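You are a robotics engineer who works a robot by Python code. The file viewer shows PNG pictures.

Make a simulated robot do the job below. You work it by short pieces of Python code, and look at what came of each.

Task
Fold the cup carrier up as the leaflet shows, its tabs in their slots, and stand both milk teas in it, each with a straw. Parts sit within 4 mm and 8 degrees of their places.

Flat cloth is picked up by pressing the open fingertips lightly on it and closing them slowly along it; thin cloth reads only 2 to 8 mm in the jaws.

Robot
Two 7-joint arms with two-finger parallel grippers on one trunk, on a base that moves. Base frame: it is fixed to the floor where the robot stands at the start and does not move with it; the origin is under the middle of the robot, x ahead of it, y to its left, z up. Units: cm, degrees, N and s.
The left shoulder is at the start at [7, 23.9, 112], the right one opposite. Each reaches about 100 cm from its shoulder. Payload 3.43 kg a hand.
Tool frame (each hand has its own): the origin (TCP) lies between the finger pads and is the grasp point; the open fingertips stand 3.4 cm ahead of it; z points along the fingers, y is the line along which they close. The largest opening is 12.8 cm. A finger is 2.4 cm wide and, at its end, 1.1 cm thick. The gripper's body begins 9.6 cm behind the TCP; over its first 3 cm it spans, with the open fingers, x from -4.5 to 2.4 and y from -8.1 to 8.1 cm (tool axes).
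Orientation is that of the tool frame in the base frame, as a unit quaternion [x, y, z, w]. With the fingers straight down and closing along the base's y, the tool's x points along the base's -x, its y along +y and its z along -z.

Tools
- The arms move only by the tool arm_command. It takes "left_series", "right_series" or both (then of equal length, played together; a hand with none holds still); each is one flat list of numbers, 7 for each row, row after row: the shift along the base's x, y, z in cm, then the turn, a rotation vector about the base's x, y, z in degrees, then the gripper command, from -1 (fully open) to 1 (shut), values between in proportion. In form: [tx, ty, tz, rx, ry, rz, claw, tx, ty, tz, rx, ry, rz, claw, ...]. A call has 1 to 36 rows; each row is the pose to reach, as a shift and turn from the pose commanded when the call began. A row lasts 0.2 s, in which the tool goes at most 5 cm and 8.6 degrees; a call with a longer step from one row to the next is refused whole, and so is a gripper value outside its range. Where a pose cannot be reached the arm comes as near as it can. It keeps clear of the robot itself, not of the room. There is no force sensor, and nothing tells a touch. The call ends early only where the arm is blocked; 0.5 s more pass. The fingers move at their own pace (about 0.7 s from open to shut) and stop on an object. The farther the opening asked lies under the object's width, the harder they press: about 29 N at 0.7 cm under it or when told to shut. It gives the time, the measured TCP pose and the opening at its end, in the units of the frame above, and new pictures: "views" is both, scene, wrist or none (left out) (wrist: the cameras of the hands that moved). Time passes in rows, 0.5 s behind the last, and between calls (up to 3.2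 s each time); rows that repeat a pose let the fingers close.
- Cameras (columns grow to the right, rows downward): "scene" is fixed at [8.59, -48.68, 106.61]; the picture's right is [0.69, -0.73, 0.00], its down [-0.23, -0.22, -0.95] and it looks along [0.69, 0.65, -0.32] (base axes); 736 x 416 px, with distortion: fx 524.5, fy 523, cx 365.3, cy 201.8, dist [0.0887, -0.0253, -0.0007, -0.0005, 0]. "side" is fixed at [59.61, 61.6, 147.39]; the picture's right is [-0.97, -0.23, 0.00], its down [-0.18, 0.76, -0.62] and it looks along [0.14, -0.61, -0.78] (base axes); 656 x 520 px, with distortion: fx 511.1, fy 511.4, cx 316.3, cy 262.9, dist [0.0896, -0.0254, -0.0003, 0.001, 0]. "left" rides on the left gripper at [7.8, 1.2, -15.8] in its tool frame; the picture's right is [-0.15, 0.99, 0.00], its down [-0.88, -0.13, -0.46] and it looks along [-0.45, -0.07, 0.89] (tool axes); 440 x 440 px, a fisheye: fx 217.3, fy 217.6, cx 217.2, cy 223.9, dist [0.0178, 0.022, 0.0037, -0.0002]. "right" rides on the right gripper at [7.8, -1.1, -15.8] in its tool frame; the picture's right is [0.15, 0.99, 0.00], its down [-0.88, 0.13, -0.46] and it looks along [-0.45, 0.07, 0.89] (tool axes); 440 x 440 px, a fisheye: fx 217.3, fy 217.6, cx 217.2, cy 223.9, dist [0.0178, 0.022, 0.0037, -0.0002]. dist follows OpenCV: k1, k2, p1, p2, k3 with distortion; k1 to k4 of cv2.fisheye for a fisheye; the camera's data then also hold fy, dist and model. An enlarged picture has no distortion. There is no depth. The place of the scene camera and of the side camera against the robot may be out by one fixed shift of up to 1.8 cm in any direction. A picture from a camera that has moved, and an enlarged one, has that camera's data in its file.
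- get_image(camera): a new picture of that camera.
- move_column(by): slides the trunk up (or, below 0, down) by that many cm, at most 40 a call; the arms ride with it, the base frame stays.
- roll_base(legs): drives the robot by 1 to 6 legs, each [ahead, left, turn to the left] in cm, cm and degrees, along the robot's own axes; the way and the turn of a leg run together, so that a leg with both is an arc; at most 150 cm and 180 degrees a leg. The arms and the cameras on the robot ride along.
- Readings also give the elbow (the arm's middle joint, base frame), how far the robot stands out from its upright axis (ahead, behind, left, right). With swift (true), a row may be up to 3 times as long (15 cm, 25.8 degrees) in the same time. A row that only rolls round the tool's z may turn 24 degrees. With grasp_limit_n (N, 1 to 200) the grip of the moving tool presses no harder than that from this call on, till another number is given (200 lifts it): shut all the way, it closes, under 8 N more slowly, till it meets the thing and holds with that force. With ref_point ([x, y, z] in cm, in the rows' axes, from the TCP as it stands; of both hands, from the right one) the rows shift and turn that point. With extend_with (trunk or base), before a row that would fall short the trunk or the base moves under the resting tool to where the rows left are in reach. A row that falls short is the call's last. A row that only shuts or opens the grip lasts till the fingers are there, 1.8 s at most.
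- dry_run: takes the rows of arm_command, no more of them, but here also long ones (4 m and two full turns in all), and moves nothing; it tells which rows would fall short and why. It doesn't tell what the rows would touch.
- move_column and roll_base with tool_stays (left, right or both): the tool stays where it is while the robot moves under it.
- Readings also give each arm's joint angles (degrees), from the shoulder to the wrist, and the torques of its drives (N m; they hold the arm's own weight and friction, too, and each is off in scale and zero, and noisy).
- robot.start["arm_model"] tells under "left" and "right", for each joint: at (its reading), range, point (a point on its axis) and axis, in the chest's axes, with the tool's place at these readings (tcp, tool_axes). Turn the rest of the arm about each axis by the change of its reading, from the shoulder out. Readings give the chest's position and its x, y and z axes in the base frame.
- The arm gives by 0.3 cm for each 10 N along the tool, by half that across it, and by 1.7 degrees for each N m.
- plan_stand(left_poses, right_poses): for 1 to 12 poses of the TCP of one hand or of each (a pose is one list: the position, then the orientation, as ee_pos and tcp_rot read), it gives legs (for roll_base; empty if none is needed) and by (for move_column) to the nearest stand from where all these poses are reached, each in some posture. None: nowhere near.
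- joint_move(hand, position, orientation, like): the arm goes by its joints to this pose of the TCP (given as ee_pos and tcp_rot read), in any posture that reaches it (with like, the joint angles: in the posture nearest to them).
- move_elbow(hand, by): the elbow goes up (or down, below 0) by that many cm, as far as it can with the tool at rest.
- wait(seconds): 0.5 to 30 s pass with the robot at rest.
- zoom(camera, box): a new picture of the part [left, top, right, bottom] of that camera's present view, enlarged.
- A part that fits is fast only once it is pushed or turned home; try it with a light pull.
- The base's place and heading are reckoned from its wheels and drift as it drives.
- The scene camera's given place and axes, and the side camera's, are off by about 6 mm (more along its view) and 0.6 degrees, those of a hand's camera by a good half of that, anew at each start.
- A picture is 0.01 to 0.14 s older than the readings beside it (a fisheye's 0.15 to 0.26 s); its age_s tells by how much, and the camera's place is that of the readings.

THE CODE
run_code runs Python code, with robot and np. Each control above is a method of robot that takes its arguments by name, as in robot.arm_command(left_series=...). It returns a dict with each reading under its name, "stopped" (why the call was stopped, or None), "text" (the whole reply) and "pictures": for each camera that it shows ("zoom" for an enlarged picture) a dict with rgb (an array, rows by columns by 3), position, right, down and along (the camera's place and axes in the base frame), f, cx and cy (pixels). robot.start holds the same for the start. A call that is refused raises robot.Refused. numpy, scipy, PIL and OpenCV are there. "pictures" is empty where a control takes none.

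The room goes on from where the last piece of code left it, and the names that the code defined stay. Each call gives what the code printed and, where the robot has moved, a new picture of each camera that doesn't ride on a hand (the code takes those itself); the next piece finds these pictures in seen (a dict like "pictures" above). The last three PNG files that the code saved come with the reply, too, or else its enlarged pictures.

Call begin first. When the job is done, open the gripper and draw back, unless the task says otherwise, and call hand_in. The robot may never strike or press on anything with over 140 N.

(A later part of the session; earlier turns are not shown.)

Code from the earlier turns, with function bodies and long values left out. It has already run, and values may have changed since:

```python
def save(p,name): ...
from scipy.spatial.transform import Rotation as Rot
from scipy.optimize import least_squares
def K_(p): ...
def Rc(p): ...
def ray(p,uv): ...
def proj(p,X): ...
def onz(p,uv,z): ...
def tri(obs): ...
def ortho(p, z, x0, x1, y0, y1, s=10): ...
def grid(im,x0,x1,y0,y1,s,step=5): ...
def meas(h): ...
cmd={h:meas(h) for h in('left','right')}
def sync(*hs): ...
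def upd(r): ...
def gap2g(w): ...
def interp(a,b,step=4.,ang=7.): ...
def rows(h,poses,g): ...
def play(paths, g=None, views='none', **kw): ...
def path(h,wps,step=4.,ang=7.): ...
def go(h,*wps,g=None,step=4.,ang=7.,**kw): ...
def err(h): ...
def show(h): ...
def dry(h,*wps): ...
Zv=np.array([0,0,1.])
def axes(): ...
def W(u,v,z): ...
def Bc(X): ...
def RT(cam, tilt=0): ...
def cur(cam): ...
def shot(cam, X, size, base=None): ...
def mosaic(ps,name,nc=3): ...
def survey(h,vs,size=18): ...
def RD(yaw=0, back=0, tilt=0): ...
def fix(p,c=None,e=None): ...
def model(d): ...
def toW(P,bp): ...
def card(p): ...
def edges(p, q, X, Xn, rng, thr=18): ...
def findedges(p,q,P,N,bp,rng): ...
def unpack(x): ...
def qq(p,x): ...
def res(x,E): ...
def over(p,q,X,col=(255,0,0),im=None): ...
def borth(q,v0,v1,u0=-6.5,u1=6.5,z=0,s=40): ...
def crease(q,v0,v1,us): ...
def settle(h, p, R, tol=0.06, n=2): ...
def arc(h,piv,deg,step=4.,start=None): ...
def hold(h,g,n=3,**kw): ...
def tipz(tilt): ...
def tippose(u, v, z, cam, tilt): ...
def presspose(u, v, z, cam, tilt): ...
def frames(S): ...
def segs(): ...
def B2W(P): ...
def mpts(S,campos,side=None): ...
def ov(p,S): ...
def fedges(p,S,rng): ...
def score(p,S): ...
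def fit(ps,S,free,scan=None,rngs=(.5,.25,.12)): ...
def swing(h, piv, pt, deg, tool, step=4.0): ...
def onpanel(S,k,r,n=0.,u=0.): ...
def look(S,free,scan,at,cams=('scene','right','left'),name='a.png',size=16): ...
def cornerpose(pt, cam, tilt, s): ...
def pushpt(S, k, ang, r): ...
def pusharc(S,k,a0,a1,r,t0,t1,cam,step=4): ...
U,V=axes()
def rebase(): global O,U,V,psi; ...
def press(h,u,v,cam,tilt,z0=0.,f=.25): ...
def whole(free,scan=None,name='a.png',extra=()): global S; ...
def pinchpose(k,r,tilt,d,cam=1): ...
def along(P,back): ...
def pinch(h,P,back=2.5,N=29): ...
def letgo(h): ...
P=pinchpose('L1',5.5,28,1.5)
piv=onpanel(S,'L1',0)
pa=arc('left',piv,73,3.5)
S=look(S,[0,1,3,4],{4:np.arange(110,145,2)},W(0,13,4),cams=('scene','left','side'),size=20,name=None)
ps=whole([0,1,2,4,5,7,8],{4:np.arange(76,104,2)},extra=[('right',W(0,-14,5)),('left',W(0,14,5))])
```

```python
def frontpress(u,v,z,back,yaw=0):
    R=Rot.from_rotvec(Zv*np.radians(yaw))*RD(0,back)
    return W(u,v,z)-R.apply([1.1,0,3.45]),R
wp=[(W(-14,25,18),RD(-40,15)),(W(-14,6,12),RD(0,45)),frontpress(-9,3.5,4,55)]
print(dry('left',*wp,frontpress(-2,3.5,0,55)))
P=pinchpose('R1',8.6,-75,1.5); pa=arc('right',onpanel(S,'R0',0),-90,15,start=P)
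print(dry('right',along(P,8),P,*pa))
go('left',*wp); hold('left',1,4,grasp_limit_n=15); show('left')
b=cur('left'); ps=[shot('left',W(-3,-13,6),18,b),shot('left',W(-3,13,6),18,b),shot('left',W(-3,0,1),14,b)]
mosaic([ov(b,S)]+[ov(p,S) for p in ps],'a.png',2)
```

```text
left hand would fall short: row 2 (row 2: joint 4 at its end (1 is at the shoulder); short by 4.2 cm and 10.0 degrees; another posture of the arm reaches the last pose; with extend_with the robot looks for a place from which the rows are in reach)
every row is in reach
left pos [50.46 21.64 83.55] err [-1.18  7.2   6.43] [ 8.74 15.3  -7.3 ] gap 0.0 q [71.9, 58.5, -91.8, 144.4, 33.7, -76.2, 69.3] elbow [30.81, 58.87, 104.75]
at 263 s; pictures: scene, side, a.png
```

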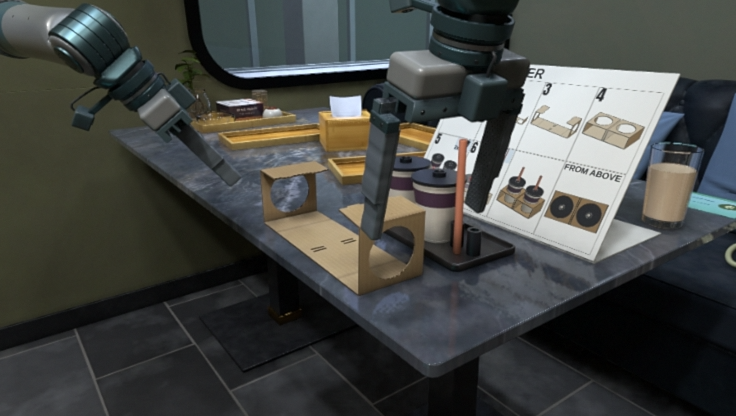

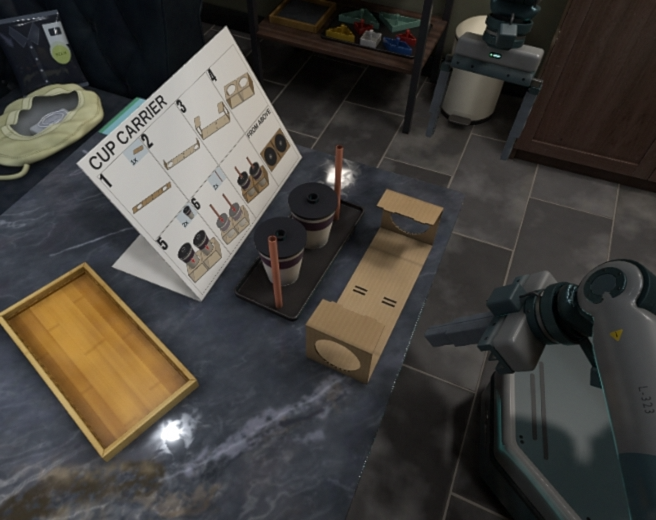

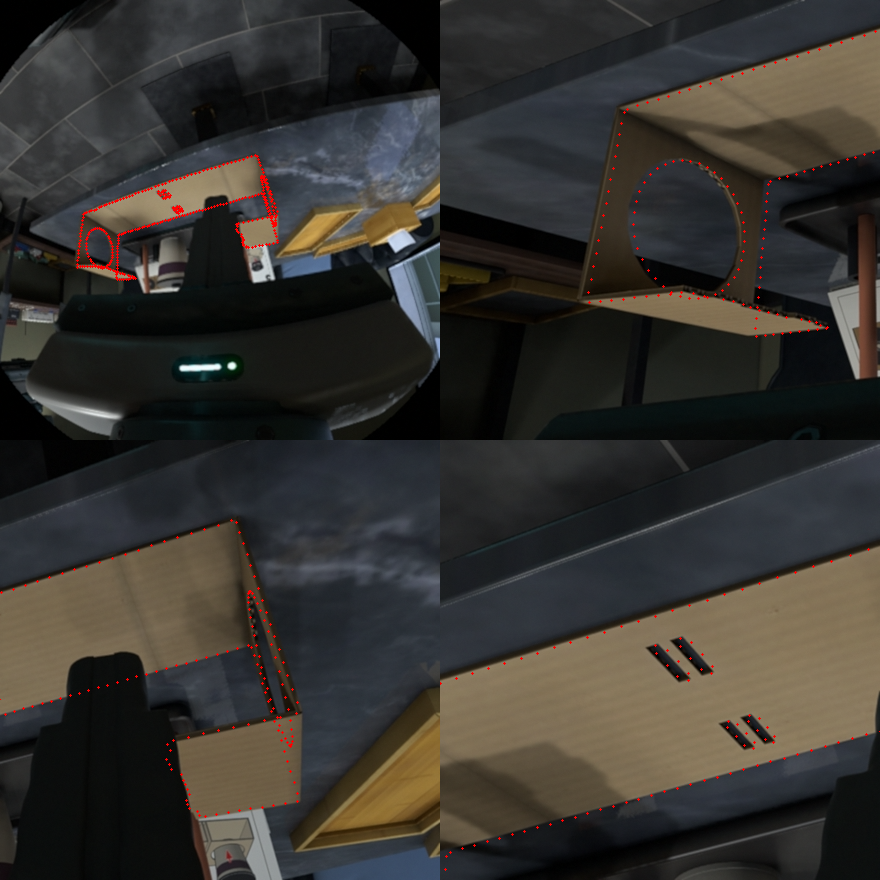

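```python
_play=play
def play(paths,g=None,views='none',**kw):
    n=max(len(v) for v in paths.values())
    paths={h:list(v)+[v[-1]]*(n-len(v)) for h,v in paths.items()}
    for i in range(0,n,36):
        r=_play({h:v[i:i+36] for h,v in paths.items()},g,views,**kw)
        for h in paths:
            e=err(h)
            if np.linalg.norm(e[0])>1.3 or np.linalg.norm(e[1])>4:
                print('SHORT',h,e,r['text'][:500]); sync(h); raise RuntimeError('short')
    return r
def ok(h,*wps):
    t=dry(h,*wps)
    if 'every row' not in t: raise RuntimeError(t)
sync('left'); print(Bc(cmd['left'][0]))
wp=[(W(-10,6,8),RD(0,45)),frontpress(-4,3.5,3,55)]
ok('left',*wp,frontpress(-2,3.5,0,55))
go('left',*wp); show('left'); sync('left')
b=cur('left'); ps=[shot('left',W(-3,-13,6),20,b),shot('left',W(-3,13,6),20,b),shot('left',W(-3,0,1),14,b)]
mosaic([ov(b,S)]+[ov(p,S) for p in ps],'a.png',2)
T=fit(ps[:1],S,[0,1,2,7,8]); T=fit(ps[1:2],S,[0,1,2,4,5])
```

```text
[-13.99  10.24  13.31]
left pos [56.46 13.15 76.22] err [-0.05 -0.15  0.1 ] [ 0.24 -0.17  0.25] gap 0.0 q [56.0, 43.2, -93.8, 131.0, -1.8, -77.4, 85.2] elbow [34.64, 50.69, 93.93]
fit [-0.4   0.14 -0.86  0.   89.81 94.21  0.   87.04 86.79] n 133 med 0.53
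fit [-0.25 -0.04 -0.86  0.   90.33 89.4   0.   87.65 85.32] n 117 med 0.62
at 265 s; pictures: scene, side, a.png
```

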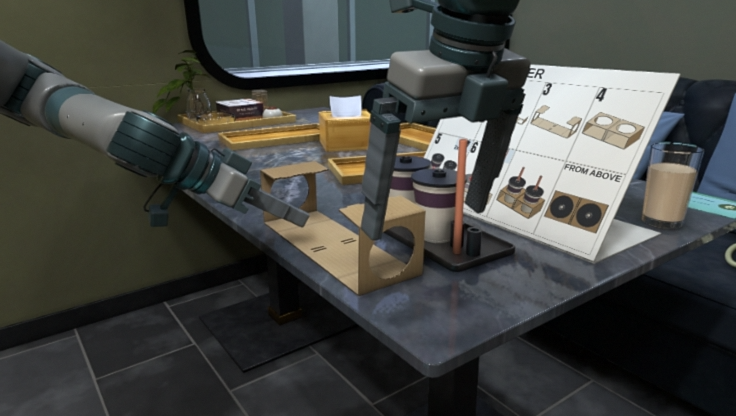

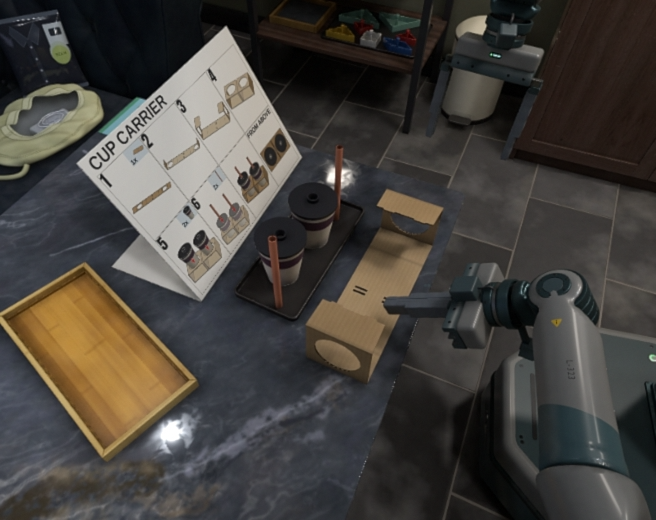

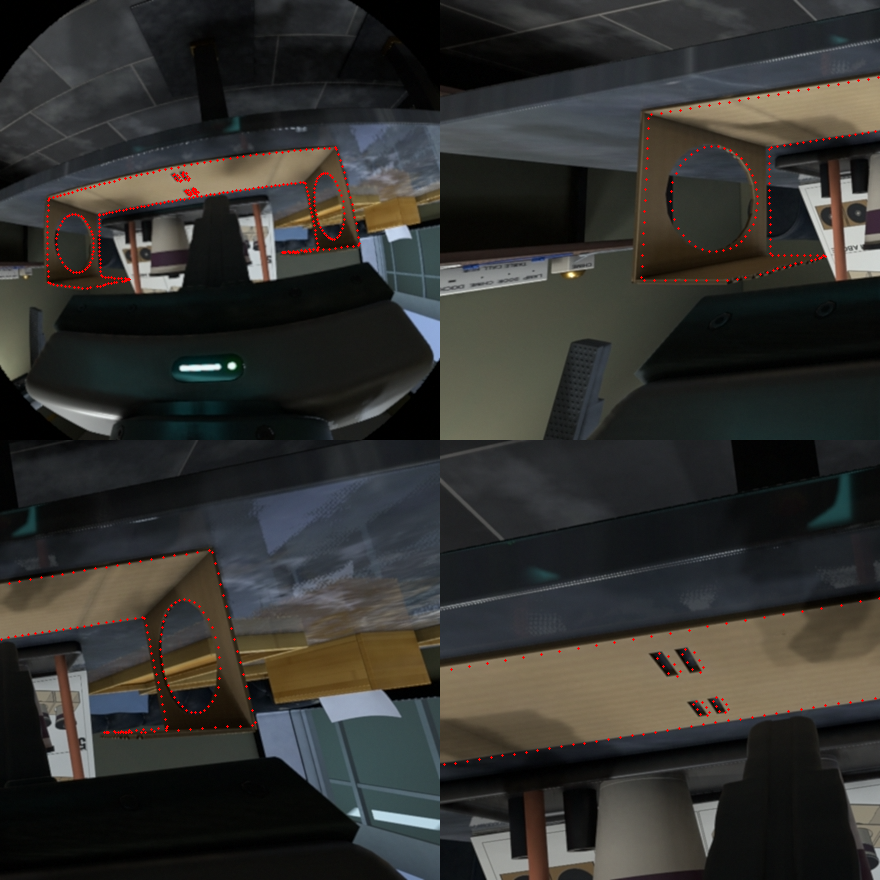

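```python
def press2(h,posef,f=.25):
    go(h,posef(.8),step=2); e0=err(h)[0]
    for z in np.arange(.3,-.8,-.12):
        p,R=posef(z); go(h,(p-e0,R)); e=err(h)[0]-e0
        if e[2]>f and z<.15: break
    print('press',h,round(z,2),e,'e0',e0)
press2('left',lambda z:frontpress(-2,3.5,z,55),f=.22)
S[7]=87.2;S[8]=86.5
P=pinchpose('R1',9.8,-75,2.2)
ok('right',(W(-1,-29,15),RT(1,-50)),along(P,7),P)
go('right',(W(-1,-29,15),RT(1,-50)),along(P,7),g=gap2g(12.7)); show('right')
ps=whole([0,1,2,7,8],extra=[('right',W(0,-14,5))]); mosaic([ov(p,S) for p in (ps[0],ps[1],ps[4],ps[5])],'a.png',2)
```

```text
press left -0.3 [-0.15 -0.04  0.28] e0 [ 0.17  0.07 -0.12]
right pos [ 55.83 -15.5   81.9 ] err [-0.32 -0.15 -0.1 ] [ 0.3  -0.08 -0.36] gap 12.75 q [45.8, 58.9, -70.0, 106.1, -35.3, 29.9, -88.3] elbow [25.71, -59.38, 96.4]
fit [ 0.02 -0.18 -0.04  0.   89.81 94.21  0.   89.11 83.38] n 210 med 0.57
at 272 s; pictures: scene, side, a.png
```

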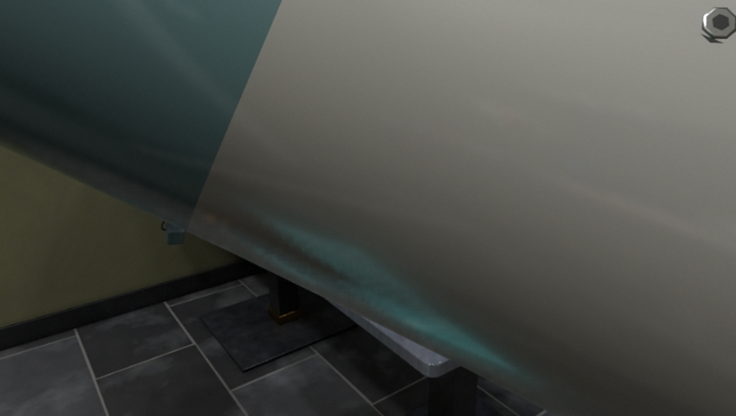

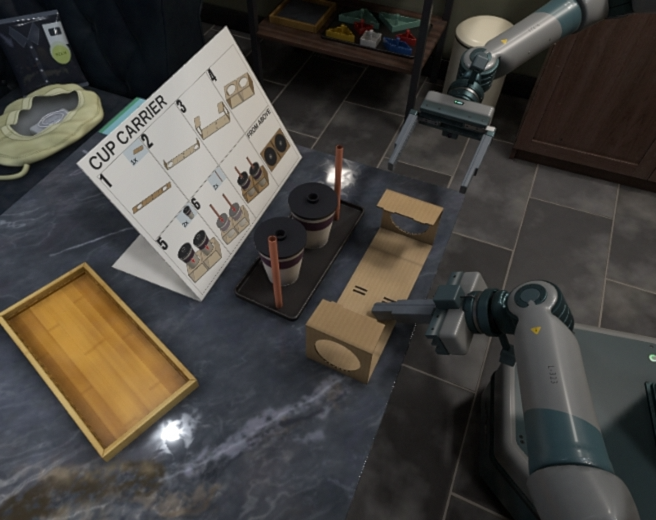

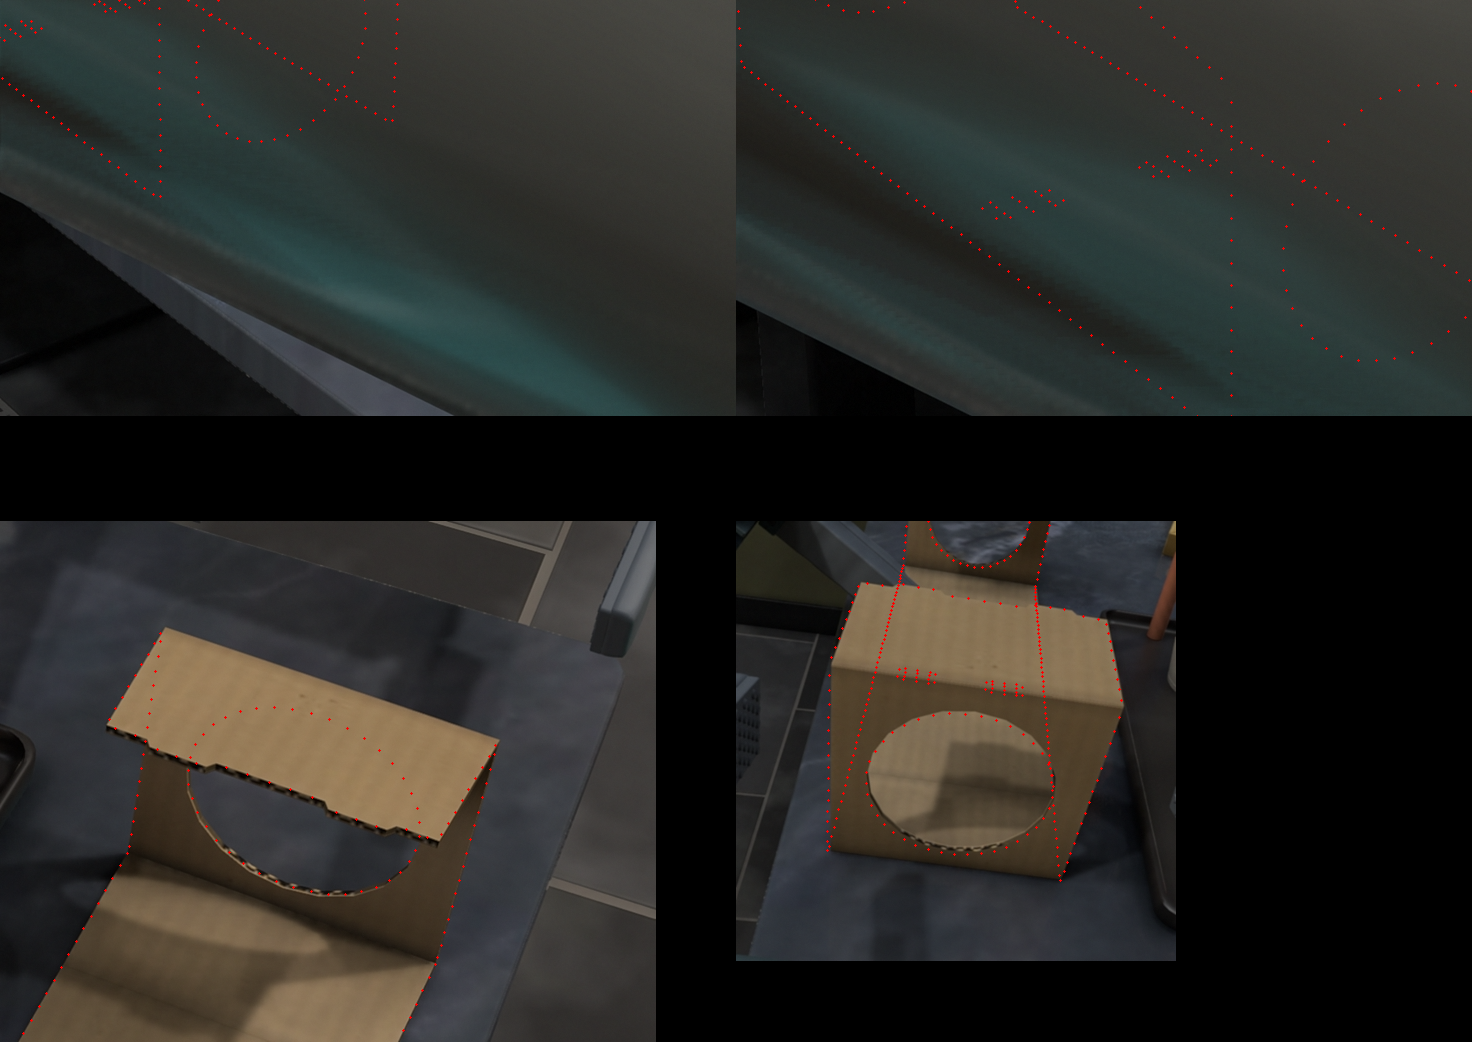

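```python
S[7]=87.5;S[8]=86
ps=[shot('side',W(0,-2,0),16),shot('side',W(0,-13,4),16)]
S=fit(ps,S,[0,1,2,7]); rebase()
P=pinchpose('R1',9.8,-75,2.2)
pinch('right',P,4)
Pg=cmd['right']; Sg=S.copy()
def rel(S,k,P):
    o,eu,ev,en=frames(S)[k]; M=np.array([U,V,Zv]).T@np.array([eu,ev,np.cross(eu,ev)]).T; R=Rot.from_matrix(M)
    return R.inv().apply(P[0]-B2W(o)),R.inv()*P[1]
def absp(S,k,G):
    o,eu,ev,en=frames(S)[k]; M=np.array([U,V,Zv]).T@np.array([eu,ev,np.cross(eu,ev)]).T; R=Rot.from_matrix(M)
    return B2W(o)+R.apply(G[0]),R*G[1]
G=rel(Sg,'R1',Pg)
def chain(side,a,b,step=3):
    i=3 if side=='L' else 6; n=max(1,int(np.ceil(np.max(np.abs(np.array(b)-a))/step))); out=[]
    for k in range(1,n+1):
        T=Sg.copy(); T[i:i+2]=np.array(a)+(np.array(b)-a)*k/n; out.append(absp(T,side+'1',G))
    return out
c0=(0,Sg[7]); c1=(45,Sg[7])
play({'right':chain('R',c0,c1)}); show('right'); show('left')
S[6]=45
b=cur('left'); ps=[shot('left',W(-3,-8,5),22,b),shot('side',W(0,-7,5),22),shot('scene',W(0,-7,5),18)]
T=fit(ps[1:],S,[0,1,6,7,8]); mosaic([ov(p,T) for p in ps],'a.png',2)
```

```text
fit [-0.    0.09 -0.    0.   89.81 94.21  0.   87.78 86.  ] n 194 med 0.33
right pos [57.73 -8.84 80.34] err [ 0.03 -0.08  0.15] [-0.28  0.02 -0.09] gap 10.71 q [50.6, 51.1, -76.6, 104.2, -40.5, 23.2, -83.2] elbow [30.33, -55.17, 94.83]
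right pos [59.96  0.28 82.35] err [0.14 0.04 0.05] [-0.15 -0.21 -0.36] gap 10.71 q [115.5, 11.7, -145.6, 105.1, -51.5, 9.2, -22.7] elbow [46.34, -30.64, 128.39]
left pos [58.3  12.85 73.09] err [0.01 0.07 0.16] [-0.41 -0.51 -0.07] gap 0.0 q [54.3, 42.1, -94.4, 125.1, -4.4, -72.1, 86.4] elbow [34.83, 50.11, 92.82]
fit [ 0.08  0.2   0.    0.   89.81 94.21 42.98 90.13 83.66] n 274 med 0.41
at 280 s; pictures: scene, side, a.png
```

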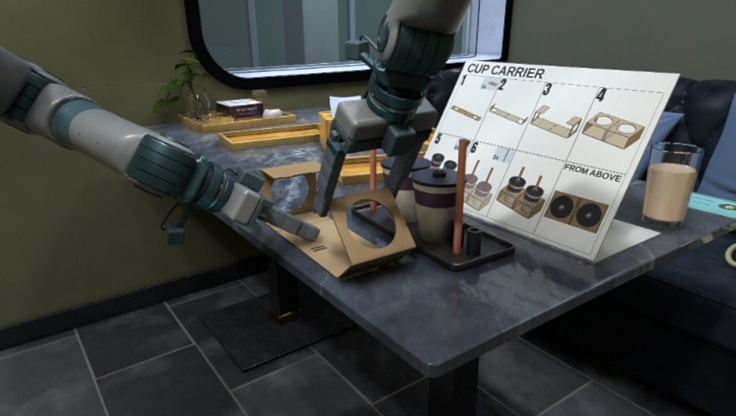

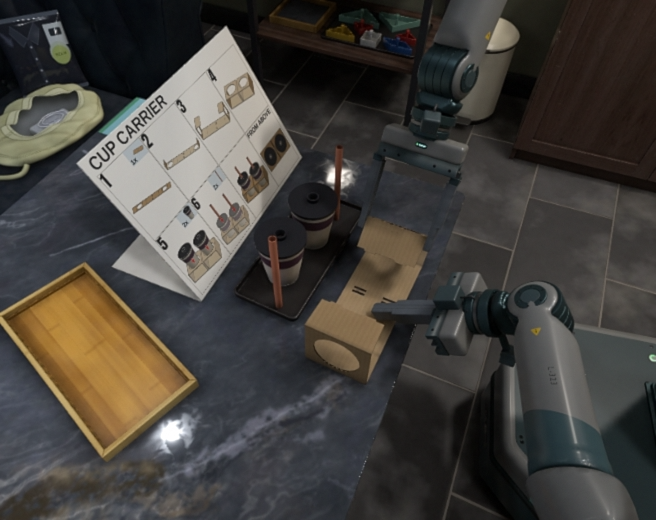

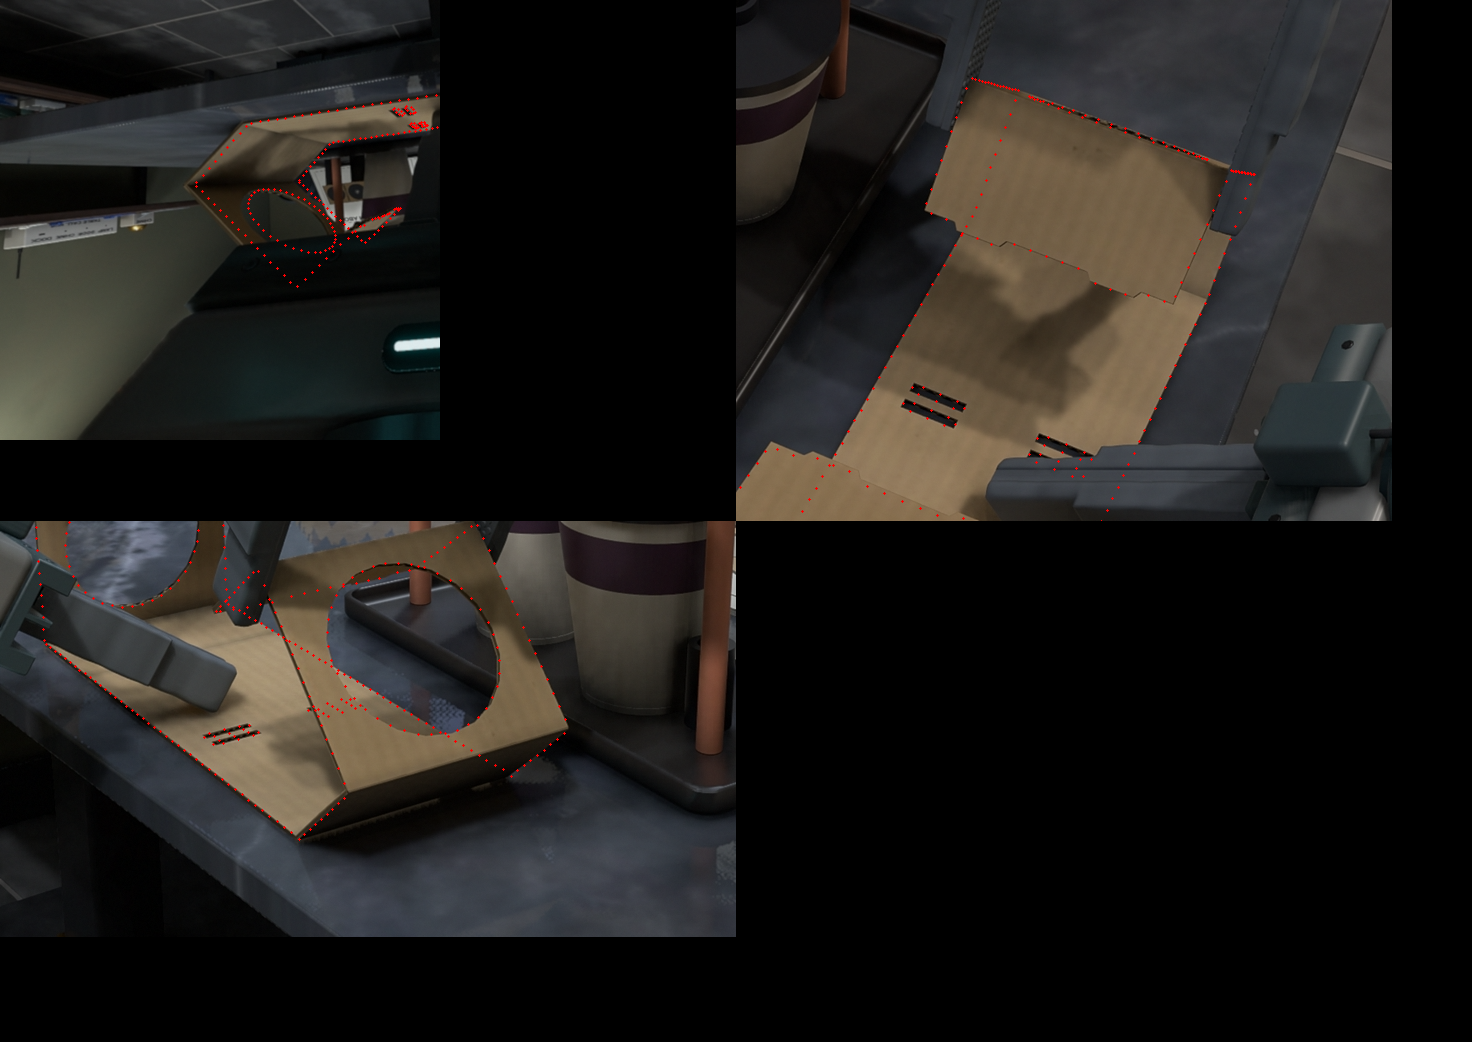

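```python
def tab(S,side):
    o,eu,ev,en=frames(S)[side+'2']; return o+ev*5.75
def solve(side,v,z,a1,x0=(85,90)):
    i=3 if side=='L' else 6
    def f(y):
        T=np.zeros(9);T[i:i+3]=[*y,a1]; return tab(T,side)[1:]-[v,z]
    return tuple(least_squares(f,x0).x)
c2=solve('R',-.455,1.0,84.5); print(c2,solve('R',-.455,-.3,84.5))
pa=chain('R',c1,c2); ok('right',pa[len(pa)//2],pa[-1])
play({'right':pa}); show('right'); show('left')
S[6:9]=[*c2,84.5]
ps=[shot('left',W(-3,-1,1.5),9),shot('side',W(0,-1,2),12),shot('scene',W(-2,-2,2),9),shot('right',W(0,-1,1),14),shot('scene',W(0,-5,3),16)]
T=fit([ps[1],ps[2],ps[4]],S,[0,1,6,7,8]); print(tab(T,'R')-[T[0],T[1],0]); mosaic([ov(p,T) for p in ps[:4]],'a.png',2)
```

```text
(np.float64(77.56563022500103), np.float64(95.20601428295647)) (np.float64(84.28497626432019), np.float64(95.86954210590237))
right pos [61.4   6.79 78.1 ] err [0.06 0.09 0.1 ] [-0.16 -0.18 -0.2 ] gap 10.71 q [105.5, -12.8, -138.4, 72.0, -54.2, 59.6, -11.5] elbow [47.46, -12.16, 121.82]
left pos [58.35 12.69 73.16] err [ 0.06 -0.09  0.23] [-0.41 -0.51 -0.07] gap 0.0 q [54.2, 42.0, -94.5, 124.9, -4.7, -72.0, 86.5] elbow [34.26, 49.92, 92.6]
fit [ 0.07  0.31  0.    0.   89.81 94.21 74.76 98.88 82.07] n 294 med 0.45
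[ 0.   -0.55  0.82]
at 283 s; pictures: scene, side, a.png
```

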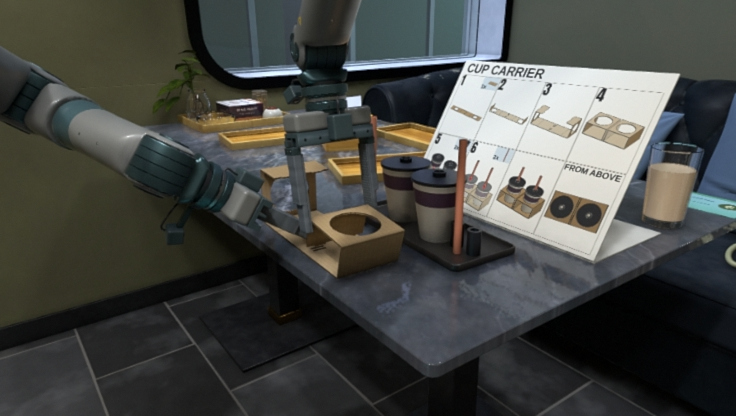

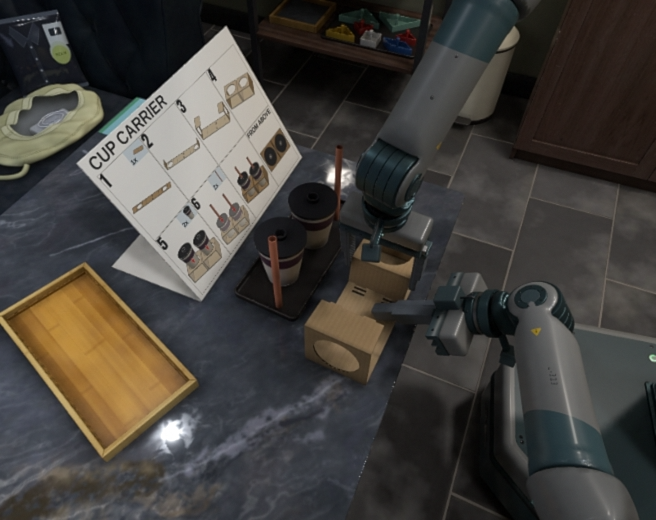

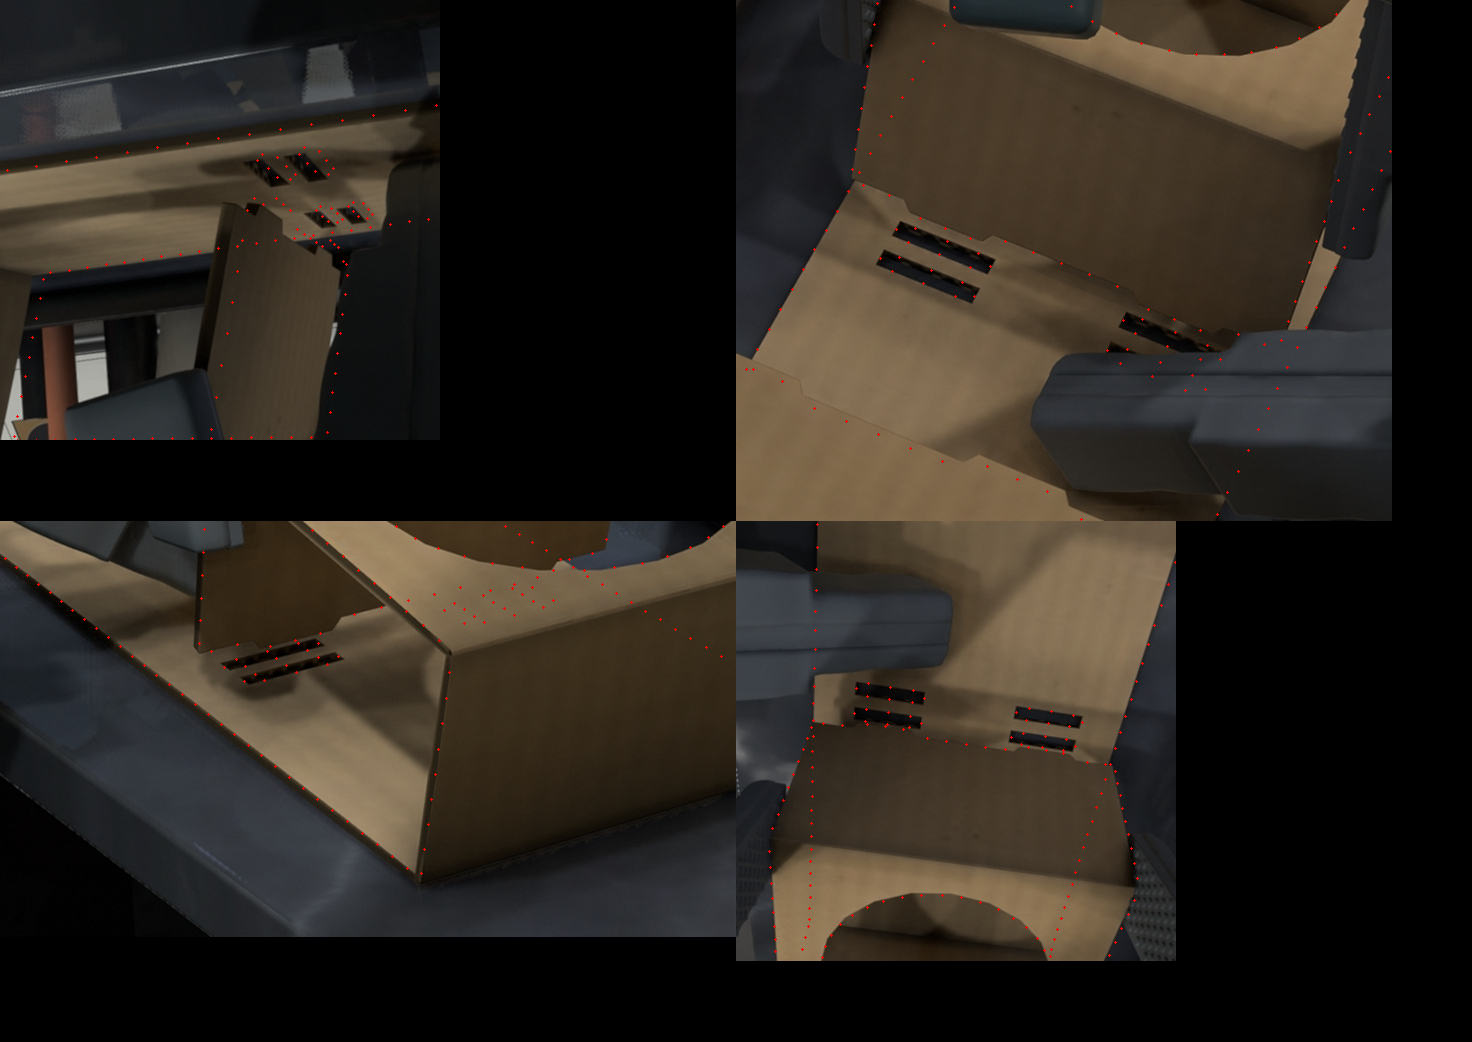

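```python
S=T.copy(); rebase(); Sg=S.copy(); G=rel(Sg,'R1',cmd['right']); cc=tuple(S[6:8])
def tabto(side,v,z,step=1.5):
    global cc
    h='left' if side=='L' else 'right'; i=3 if side=='L' else 6
    c=solve(side,v,z,Sg[i+2]); play({h:chain(side,cc,c,step)}); cc=c; S[i:i+2]=c; print('cmd',np.array(c)); show(h)
def tabview(side,name='a.png',free=None):
    s=1 if side=='L' else -1; i=3 if side=='L' else 6
    ps=[shot('left',W(-3,s*.5,1),7),shot('side',W(0,s*1,2),12),shot('scene',W(-2,s*1.5,1.5),8),shot('right',W(0,s*.5,1),12),shot('scene',W(0,s*5,3),16)]
    T=fit([ps[1],ps[2],ps[4]],S,[0,1,i,i+1,i+2],rngs=(.3,.2,.1)); print('tab',tab(T,side)-[T[0],T[1],0]); mosaic(ps[:4],name,2); return T
tabto('R',-.455,.15); T=tabview('R')
```

```text
cmd [79.25 98.32]
right pos [61.52  7.29 77.52] err [0.05 0.03 0.1 ] [-0.26 -0.21 -0.15] gap 10.71 q [101.6, -13.6, -134.5, 66.9, -58.9, 67.8, -10.4] elbow [47.67, -11.67, 118.96]
fit [-0.    0.01  0.    0.   89.81 94.21 78.52 98.71 82.54] n 255 med 0.41
tab [ 0.   -0.54  0.19]
at 284 s; pictures: scene, side, a.png
```

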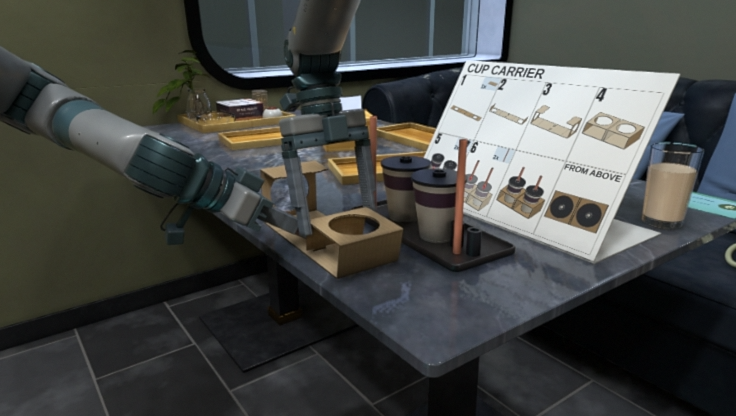

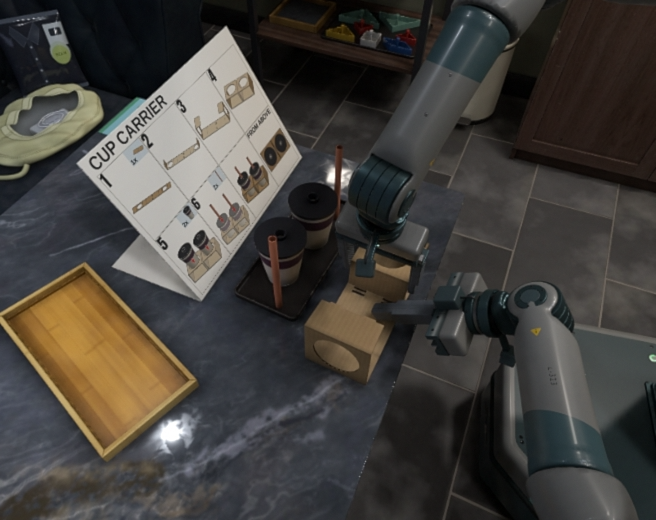

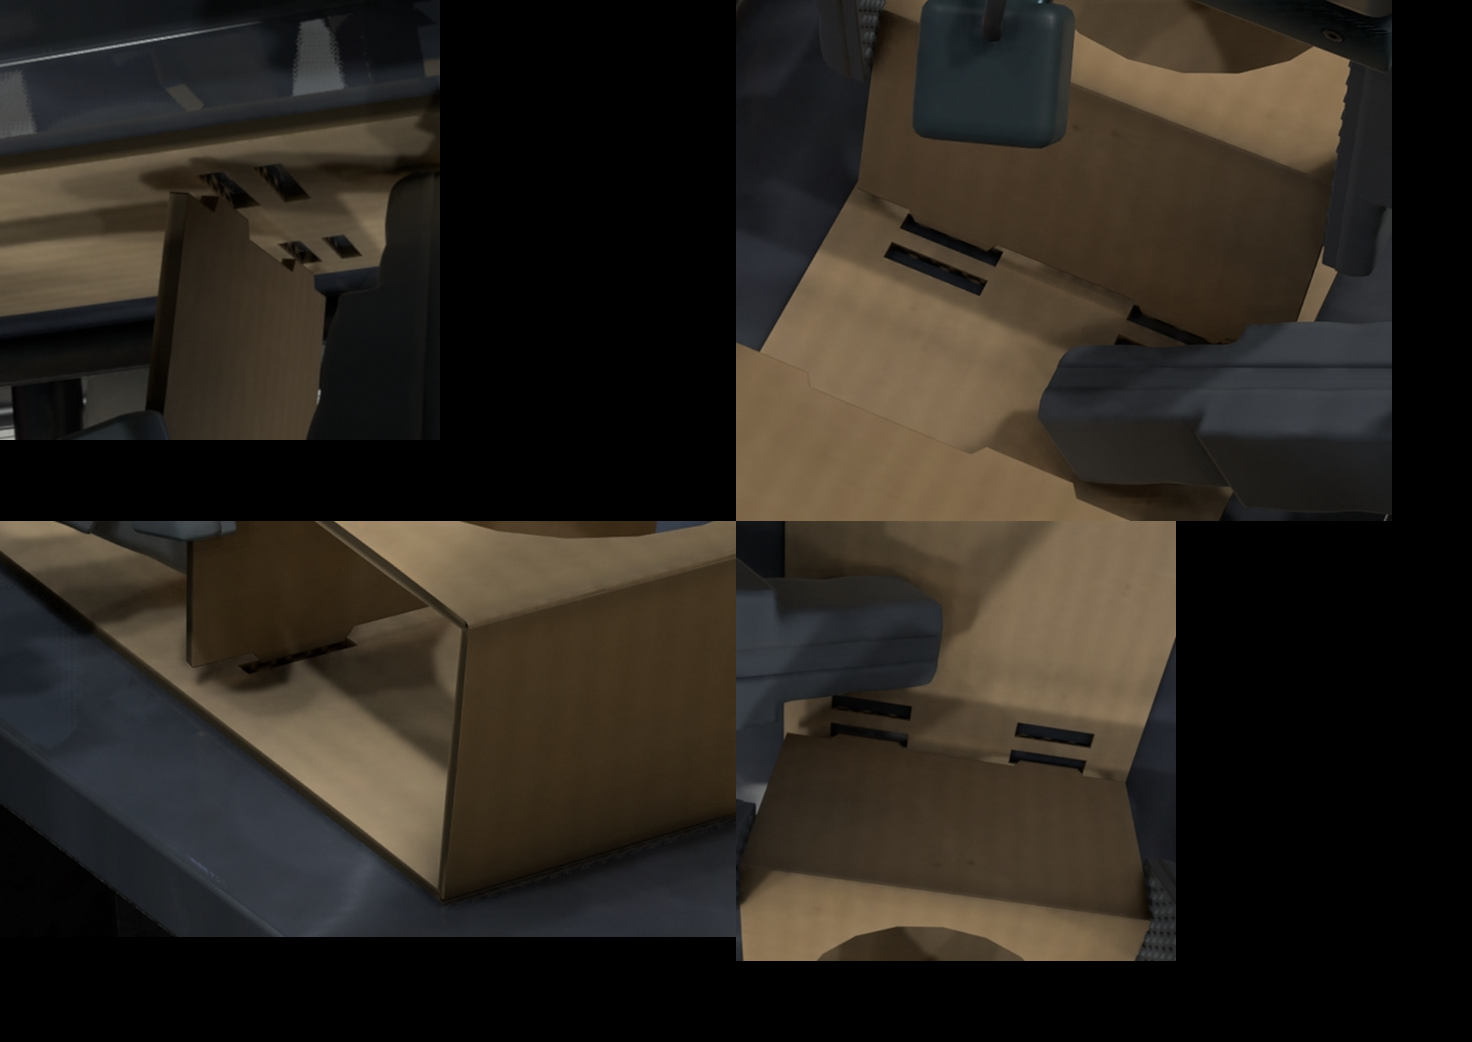

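```python
tabto('R',-.36,.1); T=tabview('R')
tabto('R',-.36,-.33,.7); T=tabview('R','b.png')
```

```text
cmd [80.59 97.36]
right pos [61.62  7.49 77.44] err [0.12 0.09 0.07] [-0.54 -0.24 -0.23] gap 10.71 q [100.6, -13.6, -133.2, 65.9, -60.4, 69.5, -10.1] elbow [48.06, -11.63, 118.17]
fit [-0.    0.01  0.    0.   89.81 94.21 80.05 97.73 82.59] n 252 med 0.45
tab [ 0.   -0.45  0.11]
cmd [83.01 97.38]
right pos [61.65  7.73 77.01] err [0.08 0.03 0.03] [-0.15 -0.14 -0.13] gap 10.71 q [96.2, -12.8, -127.2, 62.7, -67.5, 76.2, -8.8] elbow [48.18, -11.83, 115.47]
fit [-0.    0.04  0.    0.   89.81 94.21 82.25 97.69 82.15] n 230 med 0.38
tab [ 0.   -0.4  -0.26]
at 285 s; pictures: scene, side, a.png, b.png
```

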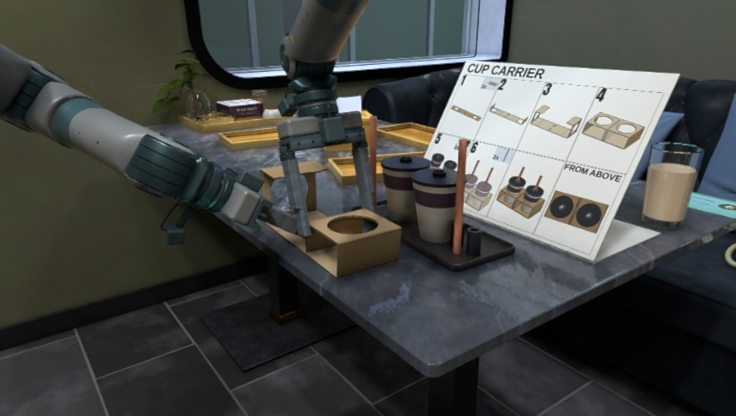

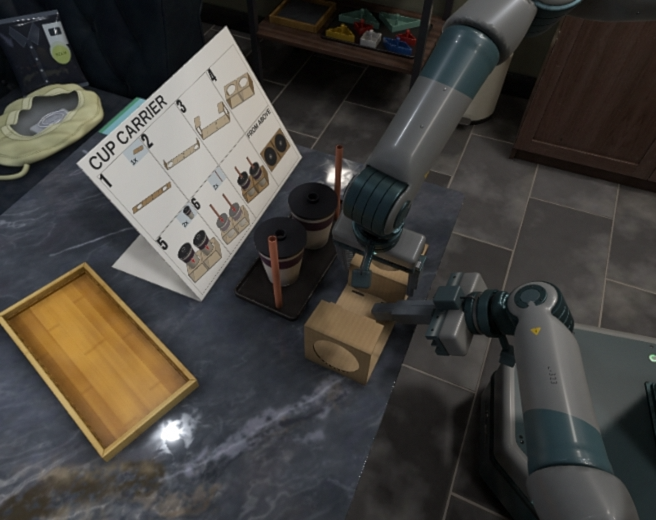

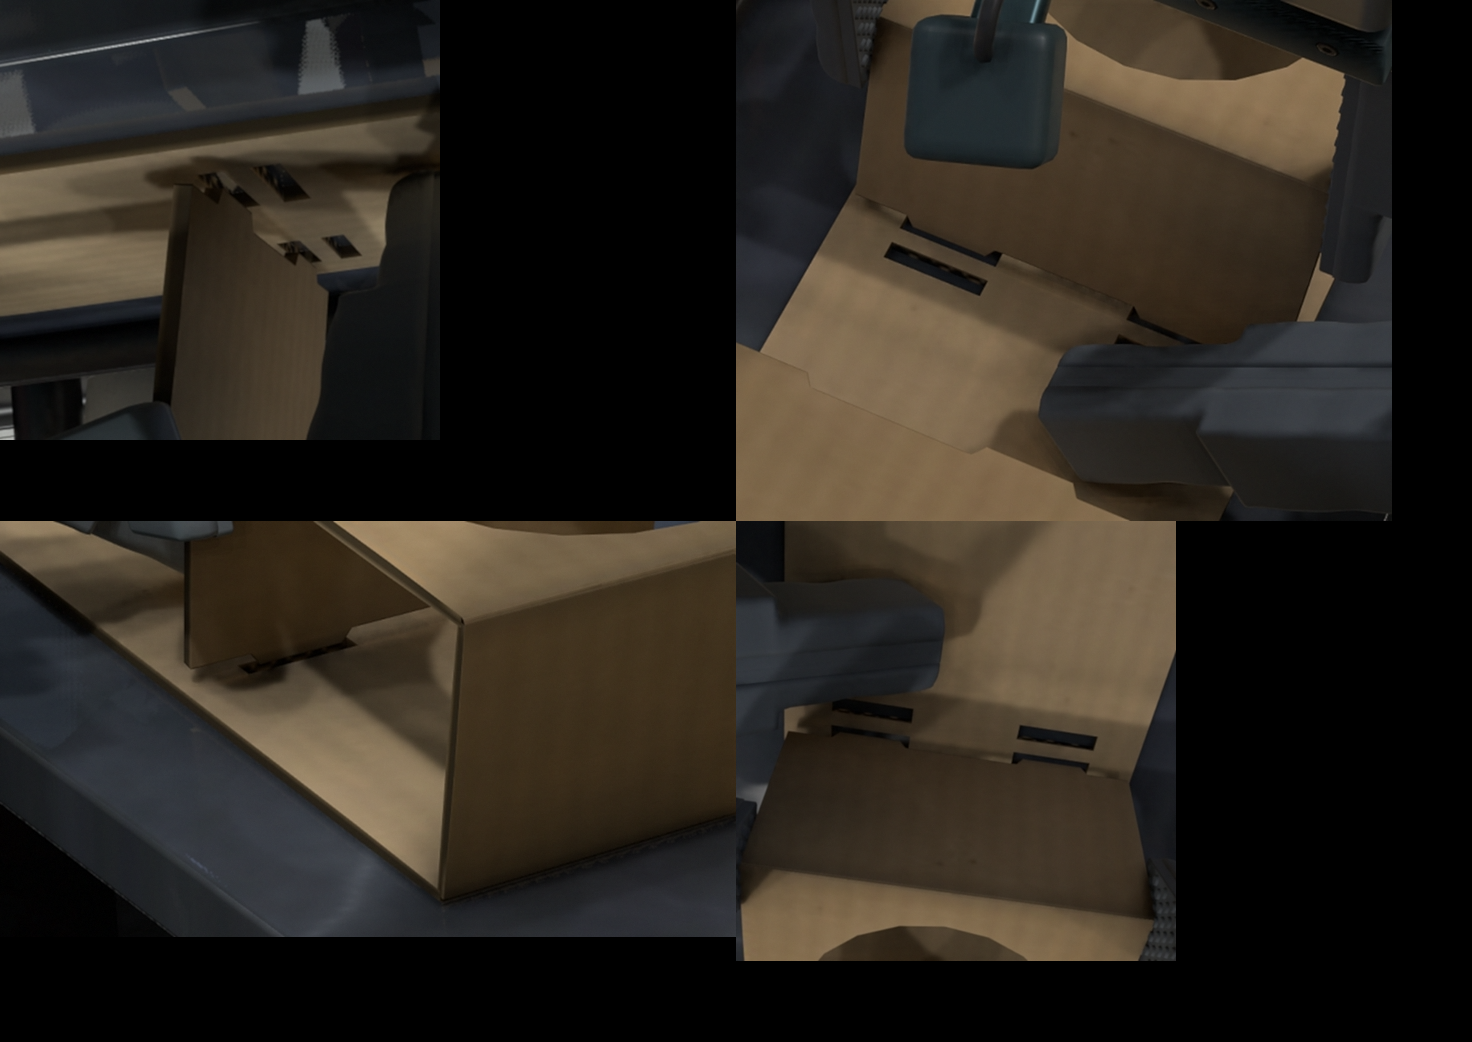

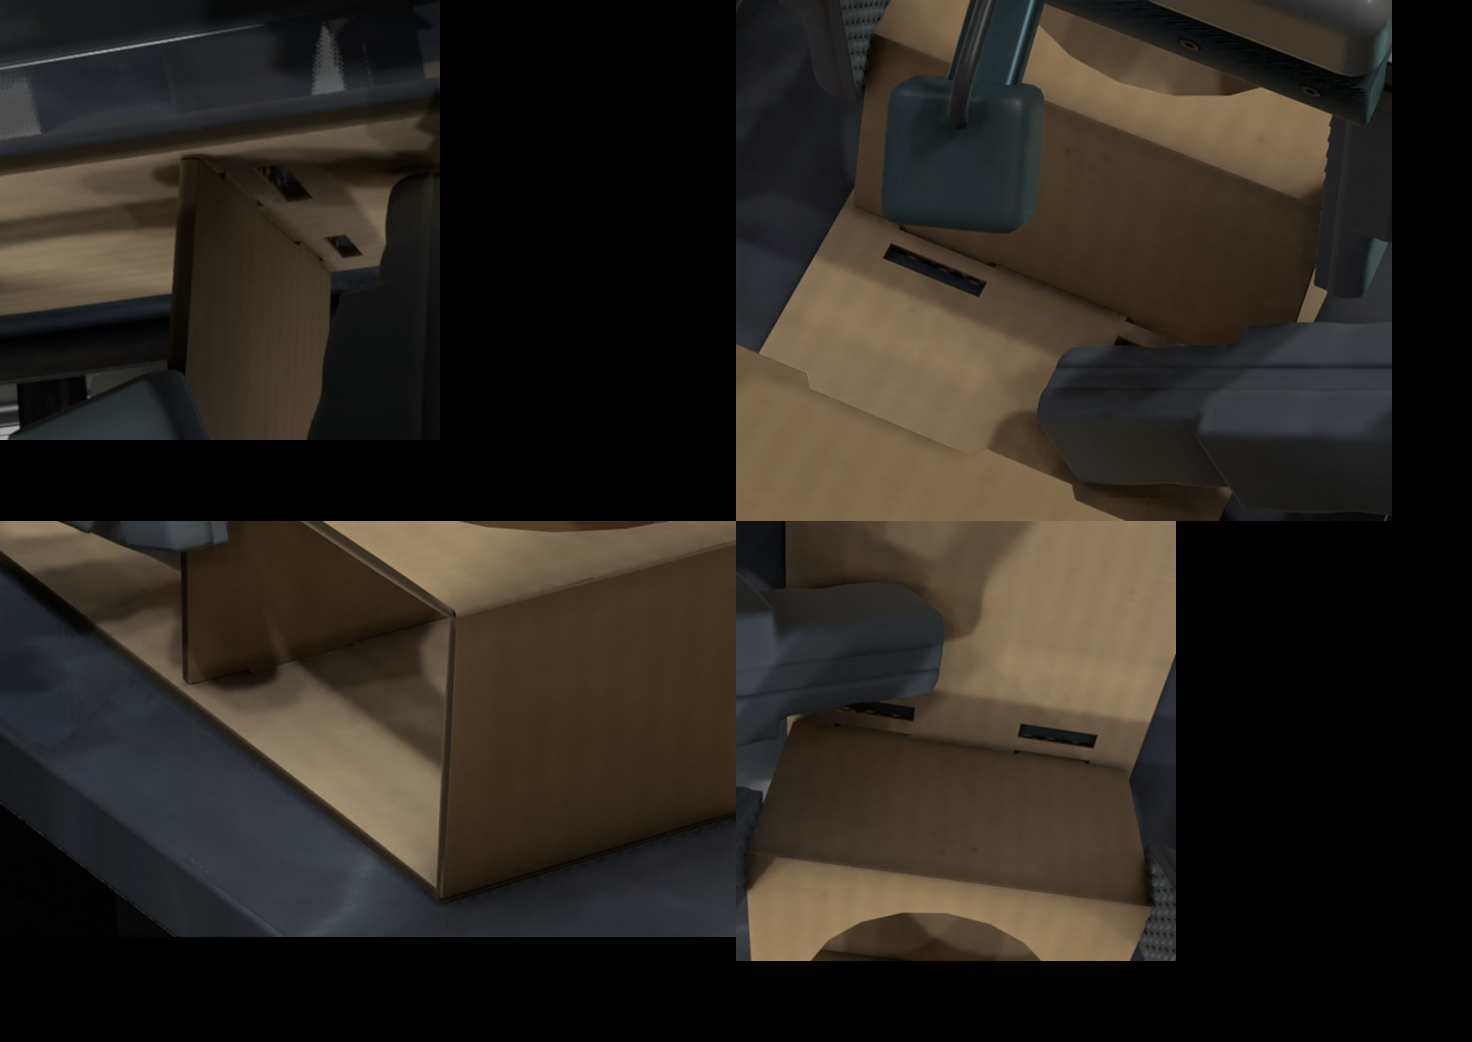

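```python
def chainto(side,c,step=1.5):
    global cc
    h='left' if side=='L' else 'right'; i=3 if side=='L' else 6
    play({h:chain(side,cc,c,step)}); cc=c; S[i:i+2]=c; show(h)
chainto('R',(91.5,89.8)); S[8]=90; show('left')
T=tabview('R')
```

```text
right pos [61.92  8.45 76.95] err [ 0.15 -0.07  0.09] [-0.49 -0.31 -0.27] gap 10.71 q [92.5, -12.8, -120.9, 59.1, -73.8, 82.5, -8.7] elbow [48.29, -11.7, 112.89]
left pos [58.34 12.68 73.17] err [ 0.05 -0.1   0.24] [-0.41 -0.51 -0.07] gap 0.0 q [54.8, 42.0, -95.3, 124.8, -4.7, -72.0, 87.2] elbow [34.72, 50.22, 93.04]
fit [ 0.04  0.64  0.    0.   89.81 94.21 82.27 97.82 82.43] n 221 med 0.37
tab [ 0.   -0.44 -0.29]
at 287 s; pictures: scene, side, a.png
```

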